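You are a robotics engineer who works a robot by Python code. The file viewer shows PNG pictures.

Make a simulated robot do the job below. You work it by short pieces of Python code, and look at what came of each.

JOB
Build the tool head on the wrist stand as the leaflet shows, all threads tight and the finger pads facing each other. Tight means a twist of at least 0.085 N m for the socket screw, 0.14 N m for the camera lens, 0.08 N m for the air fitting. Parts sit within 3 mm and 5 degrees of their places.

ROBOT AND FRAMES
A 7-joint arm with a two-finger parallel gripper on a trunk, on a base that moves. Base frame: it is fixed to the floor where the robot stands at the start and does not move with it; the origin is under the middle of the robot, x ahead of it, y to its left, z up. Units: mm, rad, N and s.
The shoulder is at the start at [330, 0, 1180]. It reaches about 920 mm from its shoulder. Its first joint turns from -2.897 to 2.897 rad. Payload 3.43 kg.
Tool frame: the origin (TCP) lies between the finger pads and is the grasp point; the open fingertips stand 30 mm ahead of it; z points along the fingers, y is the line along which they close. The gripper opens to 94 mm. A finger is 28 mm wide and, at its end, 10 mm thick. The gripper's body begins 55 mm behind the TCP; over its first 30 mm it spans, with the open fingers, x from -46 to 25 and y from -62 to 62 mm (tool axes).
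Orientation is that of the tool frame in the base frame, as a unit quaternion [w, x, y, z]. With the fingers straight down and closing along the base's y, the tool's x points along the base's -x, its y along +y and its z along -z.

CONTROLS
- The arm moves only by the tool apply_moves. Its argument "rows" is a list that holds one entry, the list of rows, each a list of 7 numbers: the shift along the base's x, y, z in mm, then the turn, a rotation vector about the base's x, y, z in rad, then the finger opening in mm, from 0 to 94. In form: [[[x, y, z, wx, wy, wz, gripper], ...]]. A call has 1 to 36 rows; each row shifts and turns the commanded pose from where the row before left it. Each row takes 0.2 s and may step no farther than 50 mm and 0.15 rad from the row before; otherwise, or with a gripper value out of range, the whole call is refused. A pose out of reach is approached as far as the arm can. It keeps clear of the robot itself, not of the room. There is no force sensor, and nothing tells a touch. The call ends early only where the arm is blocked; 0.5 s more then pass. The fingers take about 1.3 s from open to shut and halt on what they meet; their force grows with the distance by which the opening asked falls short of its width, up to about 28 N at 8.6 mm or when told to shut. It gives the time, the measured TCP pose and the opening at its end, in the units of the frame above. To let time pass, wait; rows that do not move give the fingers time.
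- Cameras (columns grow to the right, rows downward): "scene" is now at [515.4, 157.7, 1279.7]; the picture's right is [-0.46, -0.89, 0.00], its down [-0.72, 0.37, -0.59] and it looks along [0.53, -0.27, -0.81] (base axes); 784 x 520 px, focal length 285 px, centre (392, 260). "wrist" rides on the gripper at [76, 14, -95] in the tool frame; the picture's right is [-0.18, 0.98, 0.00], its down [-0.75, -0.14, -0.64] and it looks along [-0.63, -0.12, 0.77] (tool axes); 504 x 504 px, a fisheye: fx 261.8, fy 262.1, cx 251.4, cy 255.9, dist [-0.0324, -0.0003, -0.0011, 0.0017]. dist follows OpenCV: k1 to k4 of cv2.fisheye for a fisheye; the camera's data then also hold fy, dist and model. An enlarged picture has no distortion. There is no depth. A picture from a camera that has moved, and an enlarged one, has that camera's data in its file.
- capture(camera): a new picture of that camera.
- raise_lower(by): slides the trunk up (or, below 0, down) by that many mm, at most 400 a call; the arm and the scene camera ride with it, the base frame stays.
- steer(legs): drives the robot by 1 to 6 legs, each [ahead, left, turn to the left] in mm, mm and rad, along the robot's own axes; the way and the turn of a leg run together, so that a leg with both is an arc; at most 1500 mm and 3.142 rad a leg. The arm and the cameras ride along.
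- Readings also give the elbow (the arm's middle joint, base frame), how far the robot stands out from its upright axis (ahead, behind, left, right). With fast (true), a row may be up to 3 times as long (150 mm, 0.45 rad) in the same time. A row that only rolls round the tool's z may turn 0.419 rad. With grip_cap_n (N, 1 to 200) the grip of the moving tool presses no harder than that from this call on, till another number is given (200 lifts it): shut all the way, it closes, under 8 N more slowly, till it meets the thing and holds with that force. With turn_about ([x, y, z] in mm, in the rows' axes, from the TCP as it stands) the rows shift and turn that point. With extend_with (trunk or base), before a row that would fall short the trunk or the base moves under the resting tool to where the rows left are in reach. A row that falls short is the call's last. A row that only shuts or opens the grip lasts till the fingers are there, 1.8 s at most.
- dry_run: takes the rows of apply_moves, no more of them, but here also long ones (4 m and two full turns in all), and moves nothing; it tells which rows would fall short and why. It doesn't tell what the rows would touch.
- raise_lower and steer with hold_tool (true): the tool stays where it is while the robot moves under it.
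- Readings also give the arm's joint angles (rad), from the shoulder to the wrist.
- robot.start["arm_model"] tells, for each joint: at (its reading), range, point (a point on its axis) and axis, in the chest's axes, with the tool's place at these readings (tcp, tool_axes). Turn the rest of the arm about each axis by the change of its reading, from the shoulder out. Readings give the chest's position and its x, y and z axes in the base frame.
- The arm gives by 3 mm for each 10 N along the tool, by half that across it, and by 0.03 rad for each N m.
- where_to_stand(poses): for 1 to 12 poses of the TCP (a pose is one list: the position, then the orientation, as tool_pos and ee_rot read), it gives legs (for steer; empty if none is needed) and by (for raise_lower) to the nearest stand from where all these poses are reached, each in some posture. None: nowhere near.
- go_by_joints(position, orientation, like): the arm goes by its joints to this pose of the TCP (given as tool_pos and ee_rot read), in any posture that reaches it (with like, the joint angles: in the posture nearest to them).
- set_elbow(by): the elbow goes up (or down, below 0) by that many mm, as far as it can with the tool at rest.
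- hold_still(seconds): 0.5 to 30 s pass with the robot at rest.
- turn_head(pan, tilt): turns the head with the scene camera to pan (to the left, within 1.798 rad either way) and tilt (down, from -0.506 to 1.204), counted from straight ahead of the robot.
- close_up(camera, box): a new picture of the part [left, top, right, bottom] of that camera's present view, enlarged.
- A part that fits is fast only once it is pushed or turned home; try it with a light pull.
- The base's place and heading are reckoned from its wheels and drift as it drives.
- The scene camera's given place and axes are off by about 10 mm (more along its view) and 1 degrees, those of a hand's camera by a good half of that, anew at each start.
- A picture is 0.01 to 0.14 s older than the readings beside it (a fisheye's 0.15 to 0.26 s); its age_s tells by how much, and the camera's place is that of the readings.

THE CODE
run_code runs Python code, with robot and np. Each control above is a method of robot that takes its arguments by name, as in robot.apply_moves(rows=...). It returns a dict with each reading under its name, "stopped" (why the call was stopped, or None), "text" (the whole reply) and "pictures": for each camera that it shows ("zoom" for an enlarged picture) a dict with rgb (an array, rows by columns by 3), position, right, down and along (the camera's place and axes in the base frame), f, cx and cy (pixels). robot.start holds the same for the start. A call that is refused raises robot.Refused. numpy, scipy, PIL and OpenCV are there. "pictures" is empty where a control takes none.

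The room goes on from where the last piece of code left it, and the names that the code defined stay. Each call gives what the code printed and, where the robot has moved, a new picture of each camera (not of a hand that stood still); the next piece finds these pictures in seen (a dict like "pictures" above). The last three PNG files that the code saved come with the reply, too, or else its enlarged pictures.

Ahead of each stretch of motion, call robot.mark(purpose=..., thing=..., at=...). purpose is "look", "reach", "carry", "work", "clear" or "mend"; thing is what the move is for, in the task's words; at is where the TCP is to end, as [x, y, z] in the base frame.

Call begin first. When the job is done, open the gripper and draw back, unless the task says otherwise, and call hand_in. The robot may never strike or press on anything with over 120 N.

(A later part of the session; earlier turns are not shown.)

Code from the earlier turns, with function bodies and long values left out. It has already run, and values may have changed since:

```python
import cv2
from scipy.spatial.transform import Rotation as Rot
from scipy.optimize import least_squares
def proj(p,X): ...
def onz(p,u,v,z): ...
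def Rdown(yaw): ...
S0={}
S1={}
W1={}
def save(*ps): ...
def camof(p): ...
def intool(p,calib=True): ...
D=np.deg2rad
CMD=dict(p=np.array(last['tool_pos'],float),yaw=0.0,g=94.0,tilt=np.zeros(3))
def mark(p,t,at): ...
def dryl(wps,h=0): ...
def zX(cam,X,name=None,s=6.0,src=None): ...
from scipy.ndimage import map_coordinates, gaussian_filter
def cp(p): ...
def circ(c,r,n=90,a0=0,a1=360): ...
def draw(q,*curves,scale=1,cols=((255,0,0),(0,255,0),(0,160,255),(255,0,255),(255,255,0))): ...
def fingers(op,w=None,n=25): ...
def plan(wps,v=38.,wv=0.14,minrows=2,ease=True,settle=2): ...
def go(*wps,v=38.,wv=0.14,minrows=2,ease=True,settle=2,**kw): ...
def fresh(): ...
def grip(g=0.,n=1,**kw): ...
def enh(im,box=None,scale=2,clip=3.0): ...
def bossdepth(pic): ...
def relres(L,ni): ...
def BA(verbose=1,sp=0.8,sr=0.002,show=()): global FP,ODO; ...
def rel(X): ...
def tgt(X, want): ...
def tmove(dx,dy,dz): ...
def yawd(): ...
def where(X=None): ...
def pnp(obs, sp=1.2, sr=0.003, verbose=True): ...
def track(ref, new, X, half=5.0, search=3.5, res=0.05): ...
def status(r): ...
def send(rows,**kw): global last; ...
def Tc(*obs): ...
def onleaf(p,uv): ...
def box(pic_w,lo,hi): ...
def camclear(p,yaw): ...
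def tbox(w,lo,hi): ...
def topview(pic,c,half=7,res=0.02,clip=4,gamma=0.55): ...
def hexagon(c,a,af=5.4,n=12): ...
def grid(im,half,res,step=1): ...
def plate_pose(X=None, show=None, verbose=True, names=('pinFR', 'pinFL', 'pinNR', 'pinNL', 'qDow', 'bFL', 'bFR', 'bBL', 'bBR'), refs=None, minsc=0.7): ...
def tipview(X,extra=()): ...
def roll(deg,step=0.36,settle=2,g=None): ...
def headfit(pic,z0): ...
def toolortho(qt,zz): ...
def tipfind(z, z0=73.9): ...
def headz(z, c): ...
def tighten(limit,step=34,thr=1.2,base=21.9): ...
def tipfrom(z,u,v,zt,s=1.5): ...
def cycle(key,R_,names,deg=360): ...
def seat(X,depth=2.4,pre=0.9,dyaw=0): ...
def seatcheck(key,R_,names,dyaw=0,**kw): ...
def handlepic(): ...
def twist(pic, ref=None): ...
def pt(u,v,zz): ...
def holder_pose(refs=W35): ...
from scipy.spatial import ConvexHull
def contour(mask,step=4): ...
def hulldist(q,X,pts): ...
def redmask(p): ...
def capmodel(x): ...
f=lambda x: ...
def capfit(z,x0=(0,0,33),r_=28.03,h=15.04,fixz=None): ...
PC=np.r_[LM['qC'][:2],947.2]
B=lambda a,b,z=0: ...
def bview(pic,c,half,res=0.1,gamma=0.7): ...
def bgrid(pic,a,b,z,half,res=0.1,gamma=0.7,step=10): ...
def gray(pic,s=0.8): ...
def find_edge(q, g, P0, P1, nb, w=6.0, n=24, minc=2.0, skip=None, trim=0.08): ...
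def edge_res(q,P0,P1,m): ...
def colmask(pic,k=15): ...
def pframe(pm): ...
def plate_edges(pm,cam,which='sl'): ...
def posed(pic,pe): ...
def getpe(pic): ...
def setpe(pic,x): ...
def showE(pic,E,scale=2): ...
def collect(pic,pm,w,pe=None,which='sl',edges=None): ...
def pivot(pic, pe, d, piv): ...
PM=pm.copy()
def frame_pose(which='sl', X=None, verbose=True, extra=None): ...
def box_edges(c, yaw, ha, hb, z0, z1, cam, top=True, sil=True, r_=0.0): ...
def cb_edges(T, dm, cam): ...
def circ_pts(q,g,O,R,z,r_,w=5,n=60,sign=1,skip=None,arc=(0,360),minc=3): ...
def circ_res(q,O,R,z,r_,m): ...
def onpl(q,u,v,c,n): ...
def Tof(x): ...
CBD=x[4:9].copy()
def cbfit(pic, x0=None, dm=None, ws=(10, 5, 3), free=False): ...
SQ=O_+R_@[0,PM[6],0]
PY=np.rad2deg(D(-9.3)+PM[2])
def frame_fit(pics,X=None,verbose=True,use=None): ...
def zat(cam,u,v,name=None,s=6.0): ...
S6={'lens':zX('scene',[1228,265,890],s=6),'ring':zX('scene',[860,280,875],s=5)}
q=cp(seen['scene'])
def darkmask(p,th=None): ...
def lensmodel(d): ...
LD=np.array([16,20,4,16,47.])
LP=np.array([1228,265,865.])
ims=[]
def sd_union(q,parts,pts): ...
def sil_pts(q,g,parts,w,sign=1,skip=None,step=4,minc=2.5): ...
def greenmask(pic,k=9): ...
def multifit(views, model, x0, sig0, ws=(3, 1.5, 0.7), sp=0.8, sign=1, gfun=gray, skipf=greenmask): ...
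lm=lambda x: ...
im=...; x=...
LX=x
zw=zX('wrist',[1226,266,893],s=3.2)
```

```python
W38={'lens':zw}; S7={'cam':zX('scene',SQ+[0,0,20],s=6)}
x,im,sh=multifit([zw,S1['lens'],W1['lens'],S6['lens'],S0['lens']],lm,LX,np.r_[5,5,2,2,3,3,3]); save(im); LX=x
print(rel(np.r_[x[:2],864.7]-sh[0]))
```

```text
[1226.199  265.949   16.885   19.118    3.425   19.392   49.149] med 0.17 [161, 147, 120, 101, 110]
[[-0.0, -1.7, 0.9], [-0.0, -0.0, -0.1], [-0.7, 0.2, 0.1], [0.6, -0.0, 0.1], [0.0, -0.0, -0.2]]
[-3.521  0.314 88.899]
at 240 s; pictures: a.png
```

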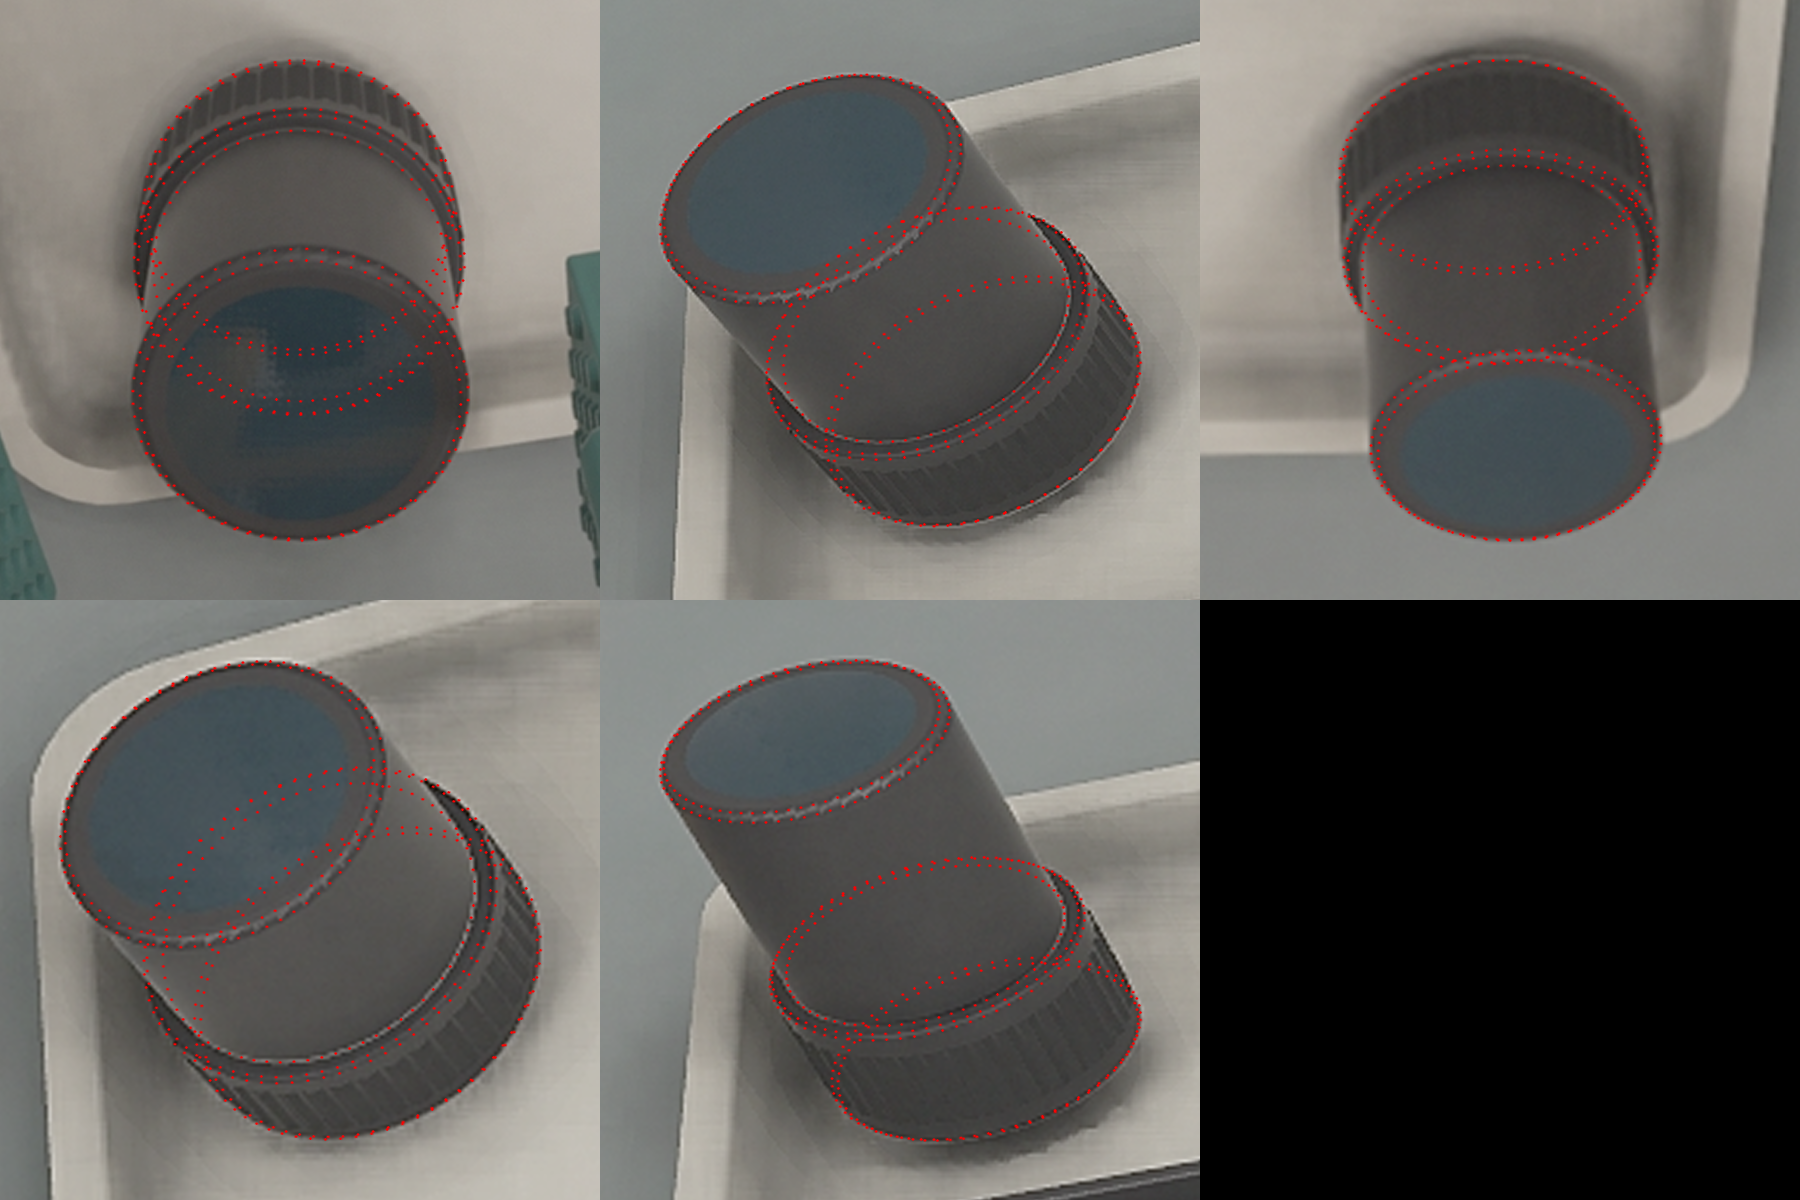

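```python
def toolfit(pic,model,x0,sig0,ws=(2.5,1.2,0.6),sign=1,gfun=gray,skip=None,sc=2):
    qt=intool(pic); g=gfun(pic); sk=greenmask(pic,11) if skip is None else skip; x0=np.array(x0,float); x=x0.copy()
    for w in ws:
        M=model(x); ppm=qt['f']/((M[0].mean(0)-qt['position'])@qt['along']); ob=sil_pts(qt,g,M,max(2.5,w*ppm),sign,sk)
        s=least_squares(lambda x: np.r_[sd_union(qt,model(x),ob)[0],(x-x0)/sig0],x,x_scale='jac',loss='cauchy',f_scale=max(0.5,w),max_nfev=15); x=s.x
    print('in tool',x,'med',round(np.median(np.abs(s.fun)),2),len(ob))
    q2=dict(qt); q2['rgb']=(np.clip(pic['rgb']/255,0,1)**0.65*255).astype(np.uint8)
    return x,draw(q2,np.vstack(model(x)),scale=sc)
def flipT(parts,x):
    # upright parts with their foot at tool point x[:3], leaning by x[3:5] (mrad about tool x, y)
    R=Rot.from_rotvec([x[3]/1000,x[4]/1000,0]).as_matrix()@np.diag([-1.,1,-1]); return [P@R.T+x[:3] for P in parts]
lt=lambda x: flipT(lensmodel(LX[2:]),x)
T=tmove(-2.6,0.3,31.2)
go((*tmove(-2.6,0.3,8),80.85,52),(*T,80.85,44),v=10,settle=4)
zw=zX('wrist',[1226,266,893],s=3.2); xl,im=toolfit(zw,lt,[0,0,57.5,0,0],[3,3,3,3,3]); save(im)
```

```text
t 242.3 cmd [1225.42  267.81  920.8 ] yaw 80.85 | tool-cmd [-1.7 -1.5 -0.2] viacam [ 0.2 -0.7  0.4] rot [-1.3  1.5 -3.2] [-1.6 -0.4 -2.5] open 44.0 q [-0.827, 1.169, 1.466, 0.527, -1.276, -1.279, -1.129] stopped None
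in tool [  0.265  -0.566  56.854   1.395 -12.306] med 0.2 192
at 242 s; pictures: scene, wrist, a.png
```

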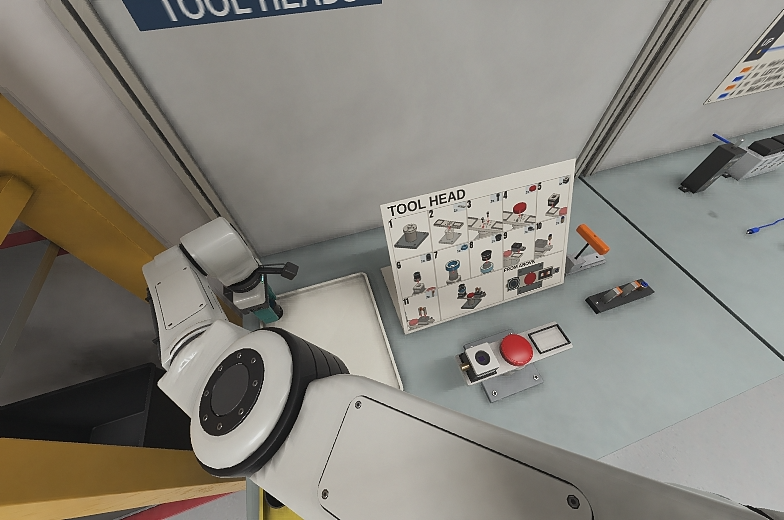

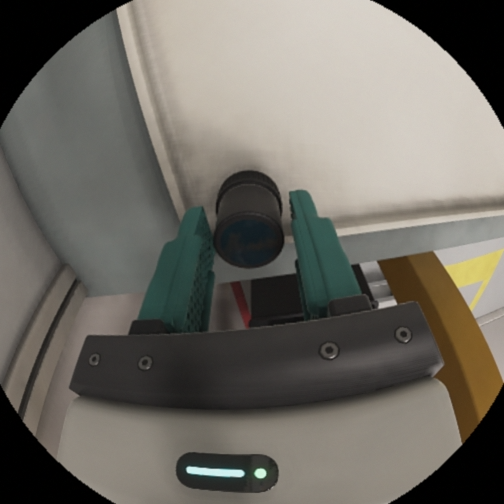

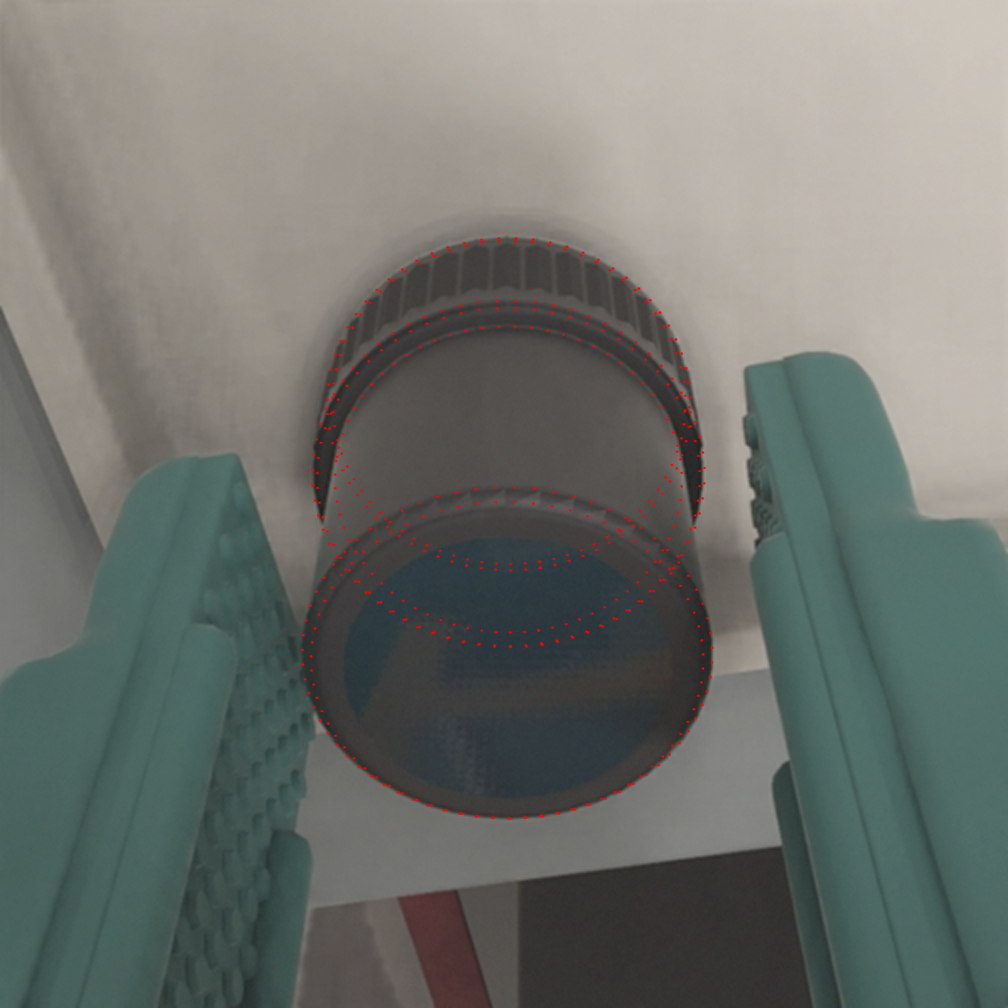

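```python
W38['near']=zw
def lensmodel(d):
    rb,rc,z0,z1,H=d[:5]; ch=d[5] if len(d)>5 else 0.8
    return [np.vstack([circ([0,0,z1],rb,72),circ([0,0,H-ch],rb,72),circ([0,0,H-0.3*ch],rb-0.3*ch,72),circ([0,0,H],rb-ch,72)]),np.vstack([circ([0,0,z0],rc-0.5,72),circ([0,0,z0+0.5],rc,72),circ([0,0,z1-0.5],rc,72),circ([0,0,z1],rc-0.5,72)])]
x,im,sh=multifit([zw,W38['lens'],S1['lens'],W1['lens'],S6['lens'],S0['lens']],lm,np.r_[LX[:7],1.0],np.r_[5,5,2,2,3,3,3,1],sp=1.2); LX=x
print(rel(np.r_[x[:2],864.7]-sh[0]))
xl,im2=toolfit(zw,lt,[0,0,57.5,0,0],[3,3,3,0.5,0.5]); save(im,im2)
```

```text
[1226.275  266.104   16.965   19.106    2.663   18.735   48.08     0.658] med 0.2 [193, 163, 147, 120, 101, 111]
[[0.1, -0.7, 0.2], [0.0, -1.6, 0.3], [-0.4, -0.0, -0.3], [-1.4, 0.5, 0.0], [0.2, -0.0, 0.1], [0.0, 0.2, -0.9]]
[ 0.188 -0.582 56.692]
in tool [ 0.192 -0.609 56.743  0.082 -0.091] med 0.22 192
at 242 s; pictures: a.png, b.png
```

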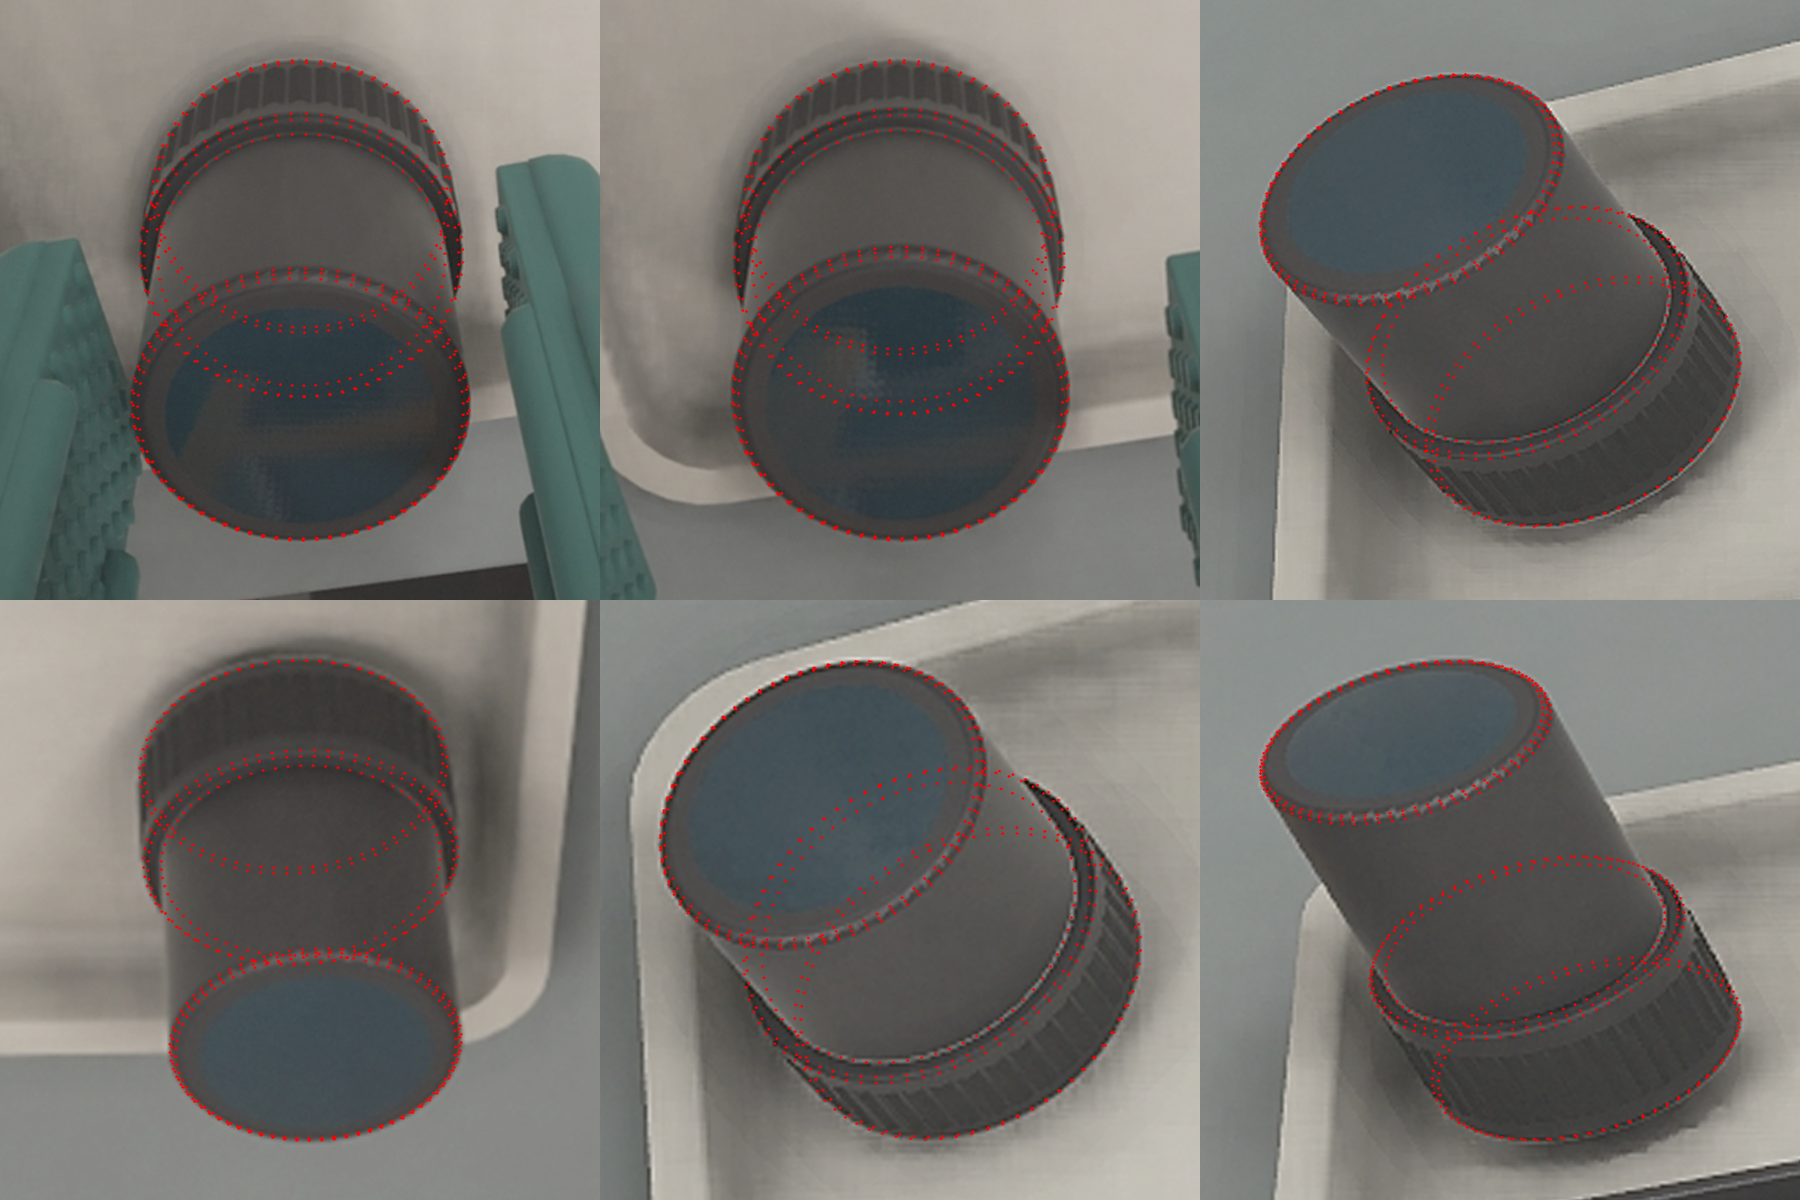

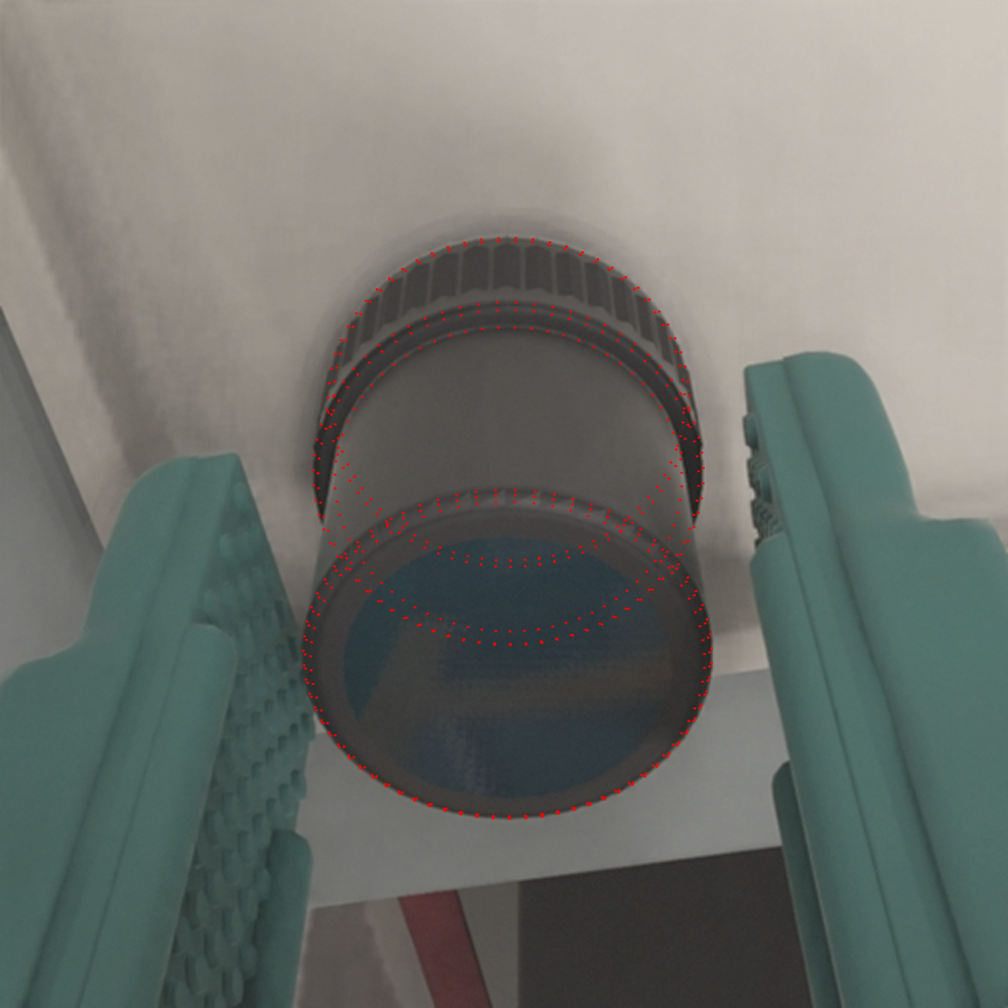

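```python
d=tmove(0.1,-0.4,0)-CMD['p']
send([[*map(float,d),0,0,0,0.]]+[[0,0,0,0,0,0,0.]]*3)
zw=zX('wrist',[1226,266,893],s=3.2); xl,im=toolfit(zw,lt,[0,0,56.7,0,0],[3,3,3,3,3])
HOLE=SQ+[0,0,40.5]; Y=90.
print(dryl([(1200,250,1000,85),(HOLE[0],HOLE[1],1065,Y),(HOLE[0],HOLE[1],1040,Y)]))
save(im)
```

```text
t 243.9 cmd [1225.8   267.65  920.8 ] yaw 80.85 | tool-cmd [ 0.4 -0.1  1. ] viacam [ 0.3 -1.3  0.1] rot [-2.8  0.2 -1.7] [-0.6 -1.  -2.1] open 32.5 q [-0.82, 1.169, 1.459, 0.511, -1.278, -1.278, -1.121] stopped None
in tool [ 0.892 -0.255 57.235 -0.623 -0.5  ] med 0.12 117
(3, 'every row is in reach')
at 244 s; pictures: scene, wrist, a.png
```

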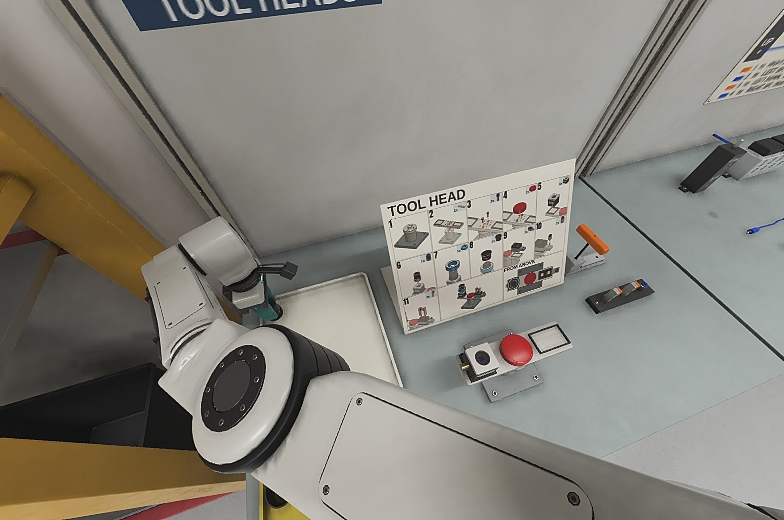

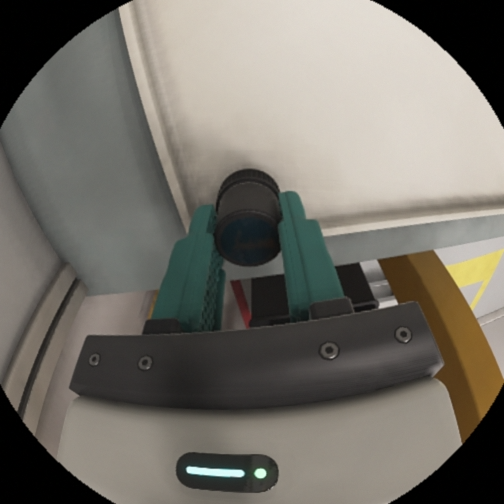

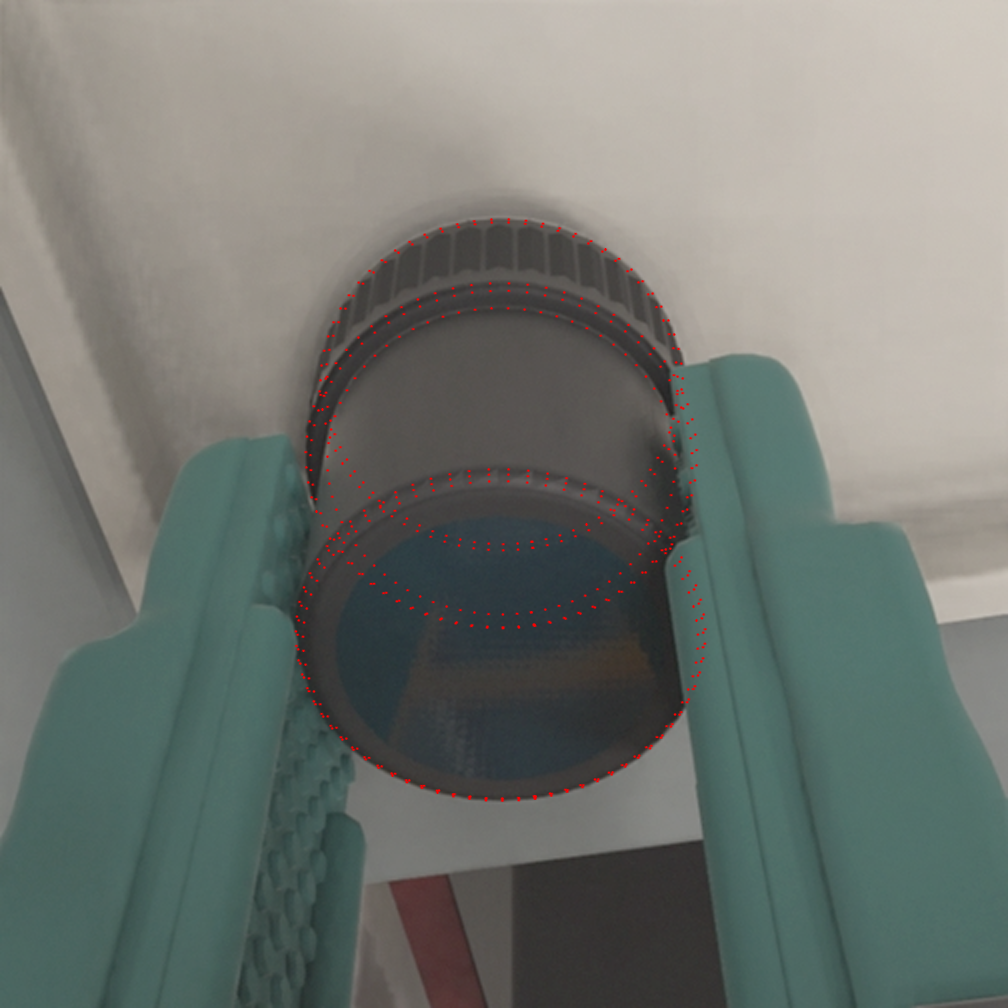

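```python
LT=np.array([0.8,-0.2,57.1]); Y=86.
T=HOLE+[0,0,4]-Rdown(D(Y))@LT-[0.9,0.3,0.7]; print(T)
mark('carry','camera lens',[T[0],T[1],1044])
go((1222,265,955,81,0),(1060,150,1045,83,0),(915,-35,1070,Y,0),(T[0],T[1],1060,Y,0),(*T,Y,0),settle=5)
zw=zX('wrist',HOLE+[0,0,15],s=3.2); xl,im=toolfit(zw,lt,[0.8,-0.2,57.1,0,0],[3,3,3,3,3])
save(im,zX('scene',HOLE,s=6))
```

```text
[ 900.301  -53.974 1048.1  ]
t 248.4 cmd [ 900.3   -53.97 1048.1 ] yaw 86.00 | tool-cmd [-0.9 -0.9  3.9] viacam [-0.5 -1.3  4.6] rot [-5.8 -2.6 -2.3] [-3.  -4.3 -1.1] open 32.5 q [-1.134, 1.112, 1.761, 2.405, -1.121, -1.78, -2.766] stopped None
in tool [ 0.953 -0.217 57.241 -1.419 -0.48 ] med 0.13 114
at 248 s; pictures: scene, wrist, a.png, b.png
```

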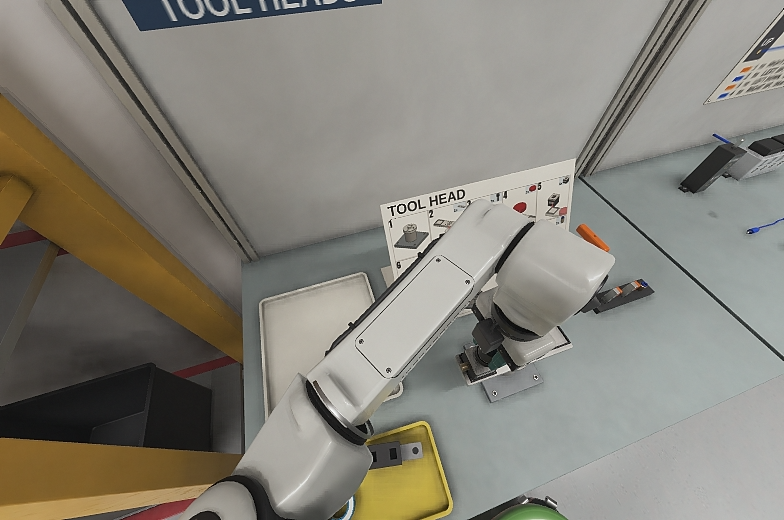

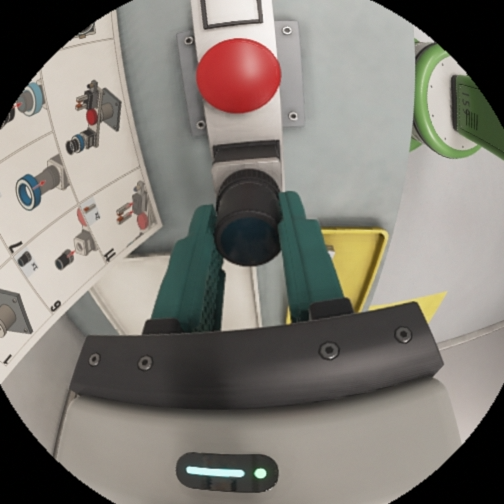

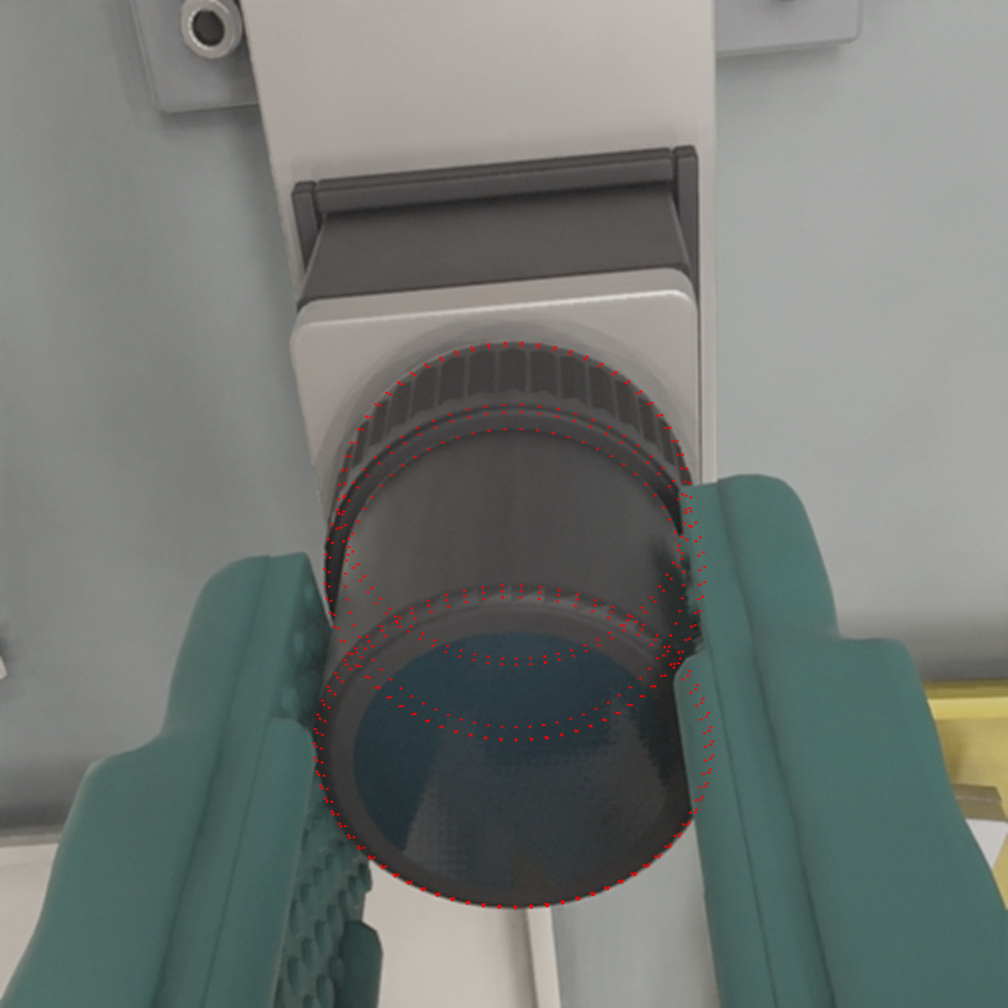

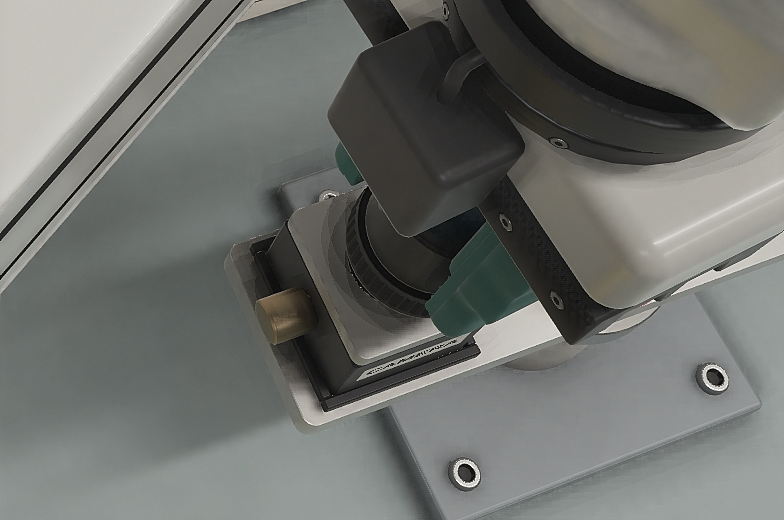

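```python
_pe_old=plate_edges
CAMT=(SQ.copy(),Rot.from_rotvec([0,0,D(PY+90)]).as_matrix())
def plate_edges(pm,cam,which='sl'):
    E=_pe_old(pm,cam,which)
    if 'c' in which:
        d={e[3]:e[:3] for e in cb_edges(CAMT,CBD[:4],cam)}; far=(cam+[0,0,1000.],cam+[1,0,1000.],None)
        E=E+[d.get(k+str(i),far) for k in ('mid','top','ver') for i in range(4)]
    return E
def hullmask(pic,P,k=7,q=None):
    q=intool(pic) if q is None else q; m=np.zeros(pic['rgb'].shape[:2],np.uint8)
    for X in P: cv2.fillConvexPoly(m,cv2.convexHull(np.clip(proj(q,X),-1e4,1e4).astype(np.int32)),1)
    return cv2.dilate(m,np.ones((k,k),np.uint8))>0
HELD=[]
def collect(pic,pm,w,pe=None,which='sl',edges=None):
    q=cp(pic) if pe is None else posed(pic,pe); g=gray(pic); sk=colmask(pic)
    if HELD and camof(pic)=='wrist': sk=sk|hullmask(pic,HELD,15)
    E=plate_edges(pm,q['position'],which) if edges is None else edges
    out=[]
    for i,(a,b,n) in enumerate(E):
        if min((a-q['position'])@q['along'],(b-q['position'])@q['along'])<5: continue
        m=find_edge(q,g,a,b,n,w=w,n=30,minc=6 if n is not None else 2.5,skip=sk)
        if len(m)>=3: out.append((i,m))
    return out
HELD=lt(xl)
def cam_pose(X=None,show=True):
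    zc=zX('wrist',SQ+[0,0,25],s=4.5); pics=[(zc,'s',(4,5,6,7)),(zc,'c',None)]
    u,v=proj(cp(seen['wrist']),B(0,-50,2))
    if np.hypot(u-252,v-252)<250 and v<300: pics.append((zat('wrist',u,v,s=5),'l',None))
    frame_fit(pics,X=X)
    return showE(zc,[e for e in plate_edges(PM,cp(zc)['position'],'c') if e[0][2]<1100]+plate_edges(PM,cp(zc)['position'],'s')[4:])
save(cam_pose(HOLE))
```

```text
edges [('s', [(4, 5), (5, 27), (7, 30)]), ('c', [(2, 30), (5, 14), (7, 14), (10, 7), (11, 17)]), ('l', [(0, 12), (1, 10), (2, 30), (4, 12), (5, 10), (6, 30)])] med 0.12
true-cmd [ 0.014 -2.359  4.016] rot [ 0.97   1.595 -5.136] ('in tool', array([-1.864, -0.996, 64.416]))
at 248 s; pictures: a.png
```

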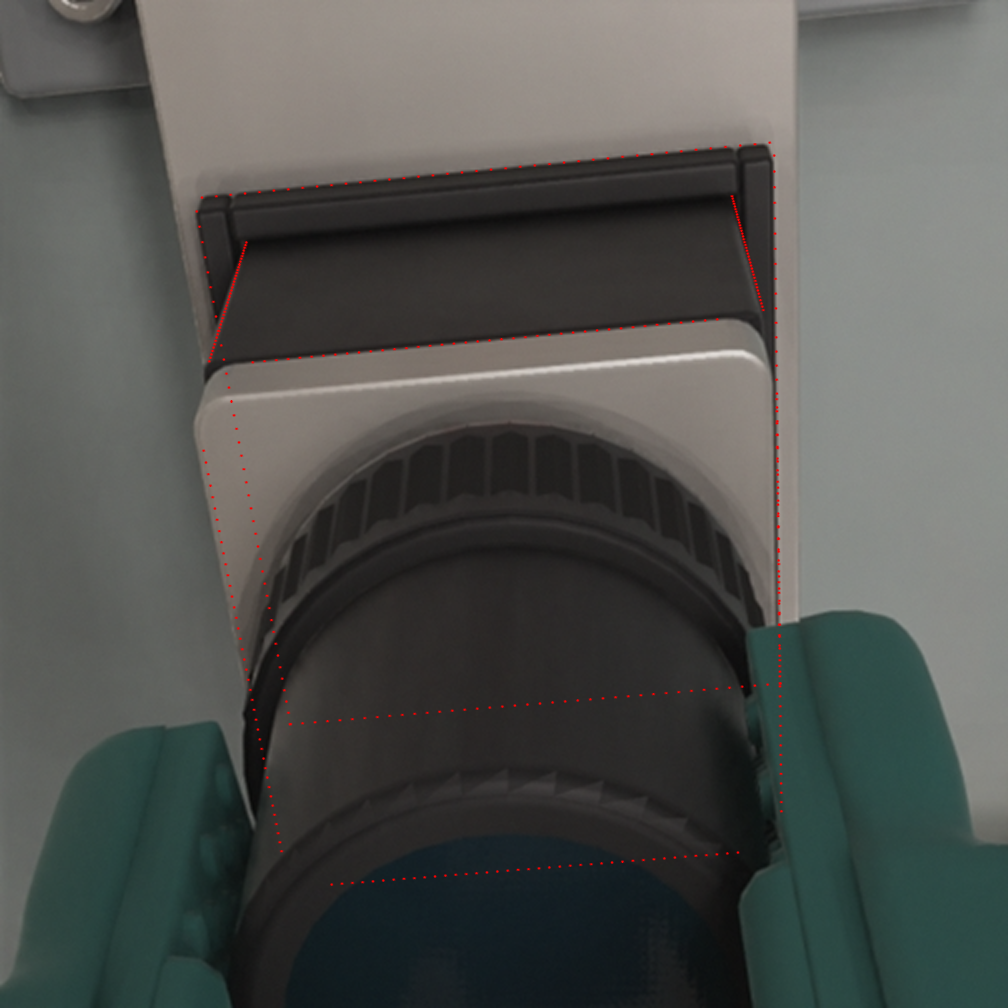

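```python
go((*(CMD['p']+[0.2,0.4,-2.0]),Y,0),settle=5)
save(cam_pose(HOLE))
```

```text
t 249.9 cmd [ 900.5   -53.57 1046.1 ] yaw 86.00 | tool-cmd [0.6 0.9 2. ] viacam [0.3 1.1 2.5] rot [-5.8 -2.6 -2.3] [-2.5 -4.3 -1.4] open 32.5 q [-1.143, 1.112, 1.772, 2.398, -1.112, -1.773, -2.754] stopped None
edges [('s', [(4, 6), (5, 19), (7, 30)]), ('c', [(5, 15), (7, 14), (10, 7), (11, 10)]), ('l', [(0, 10), (1, 9), (2, 30), (4, 10), (5, 8), (6, 30)])] med 0.18
true-cmd [0.846 0.91  1.065] rot [-17.65   -0.218  -5.704] ('in tool', array([ 0.771, -0.046, 59.488]))
at 250 s; pictures: scene, wrist, a.png
```

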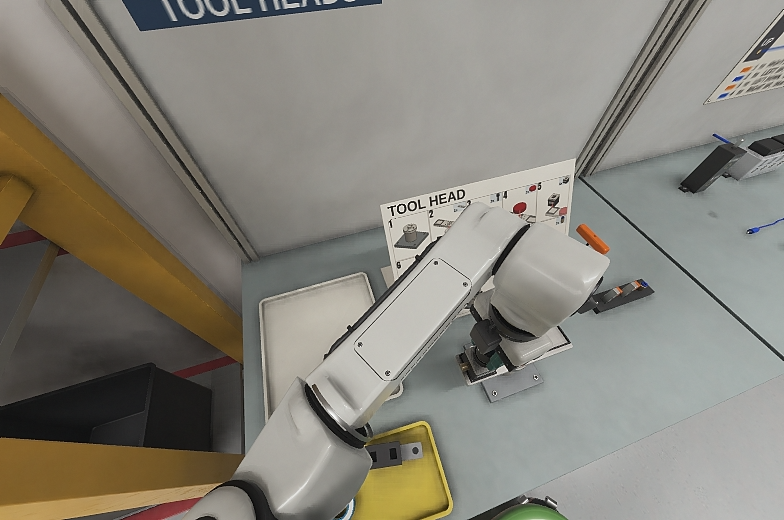

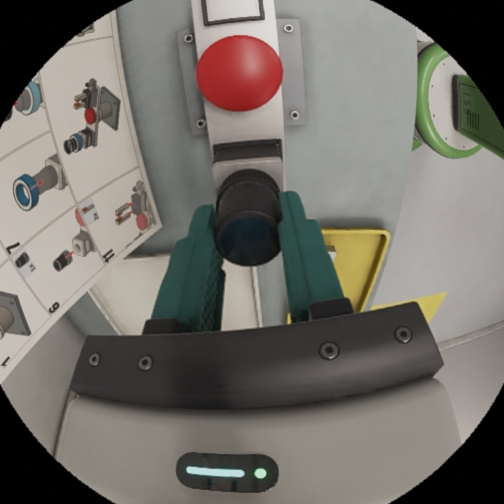

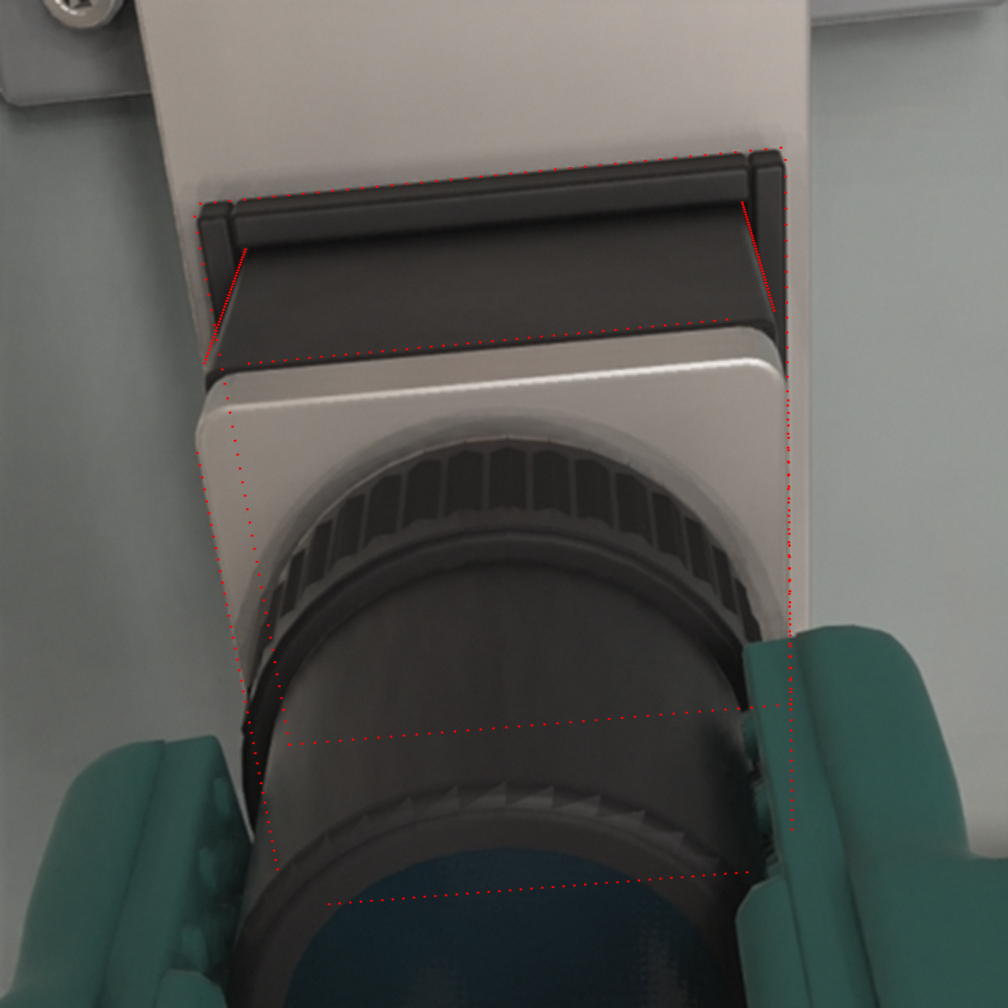

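```python
def frame_fit(pics,X=None,verbose=True,use=None):
    w=seen['wrist']; pe0_=np.zeros(6); d=np.zeros(6)
    for wd in (16,8,4,3):
        ob_=[[(i,m) for i,m in collect(p,PM,wd,pivot(w,pe0_,d,PC),k) if (u is None or i in u)] if (k in 'sl' or wd<=4) else [] for p,k,u in pics]
        def rs(x):
            pe=pivot(w,pe0_,x,PC); out=[x/np.repeat([1.5,0.003],3)*(3 if wd>4 else 1)]
            for (p,k,u),o in zip(pics,ob_):
                q=posed(p,pe); E=plate_edges(PM,q['position'],k); out+=[edge_res(q,E[i][0],E[i][1],m)/2 for i,m in o]
            return np.concatenate(out)
        s=least_squares(rs,d,x_scale='jac',loss='cauchy',f_scale=max(0.4,wd/8)); d=s.x
    setpe(w,pivot(w,pe0_,d,PC))
    if verbose: print('edges',[(k,[(i,len(m)) for i,m in o]) for (p,k,u),o in zip(pics,ob_)],'med',round(np.median(np.abs(s.fun))*2,2)); where(X)
setpe(seen['wrist'],np.zeros(6))
save(cam_pose(HOLE))
```

```text
edges [('s', [(4, 5), (5, 18), (7, 30)]), ('c', [(2, 30), (5, 14), (7, 13), (11, 19)]), ('l', [(0, 10), (2, 30), (4, 10), (5, 8), (6, 30)])] med 0.14
true-cmd [ 0.518 -1.142  2.24 ] rot [ 0.502 -4.081 -5.257] ('in tool', array([-0.205, -0.063, 60.641]))
at 250 s; pictures: a.png
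```

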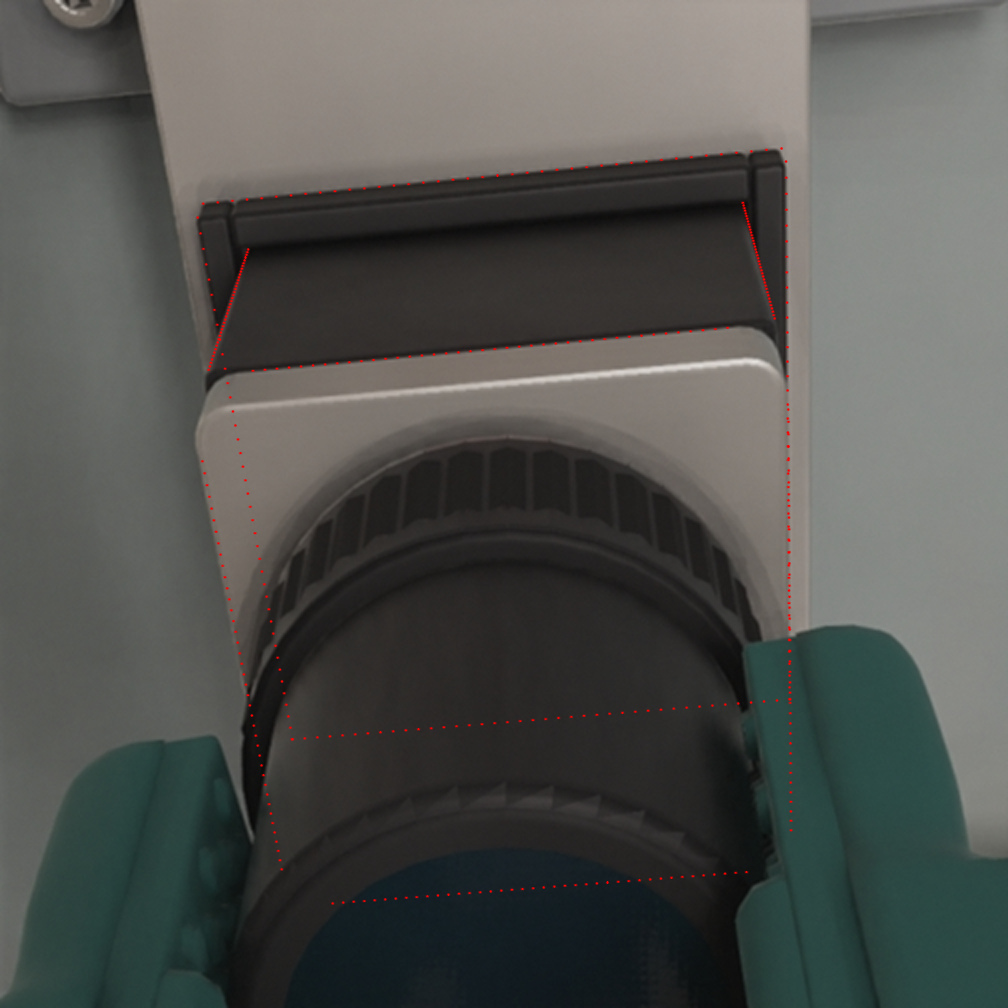

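```python
go((*(CMD['p']+[-0.2,0.45,-1.6]),Y,0),settle=4)
save(cam_pose(HOLE))
```

```text
t 251.2 cmd [ 900.3   -53.12 1044.5 ] yaw 86.00 | tool-cmd [0.3 1.3 0.4] viacam [ 0.2  0.1 -0.3] rot [-4.3 -1.3 -2.3] [-1.1 -3.4 -0.4] open 32.5 q [-1.147, 1.11, 1.78, 2.393, -1.103, -1.768, -2.749] stopped None
edges [('s', [(4, 5), (5, 26), (7, 30)]), ('c', [(2, 30), (5, 14), (7, 14), (10, 6), (11, 22)]), ('l', [(0, 9), (1, 7), (2, 30), (4, 9), (5, 7), (6, 30)])] med 0.21
true-cmd [ 1.039  0.789 -0.308] rot [-12.075  -5.077  -5.101] ('in tool', array([ 1.485,  0.17 , 56.513]))
at 251 s; pictures: scene, wrist, a.png
```

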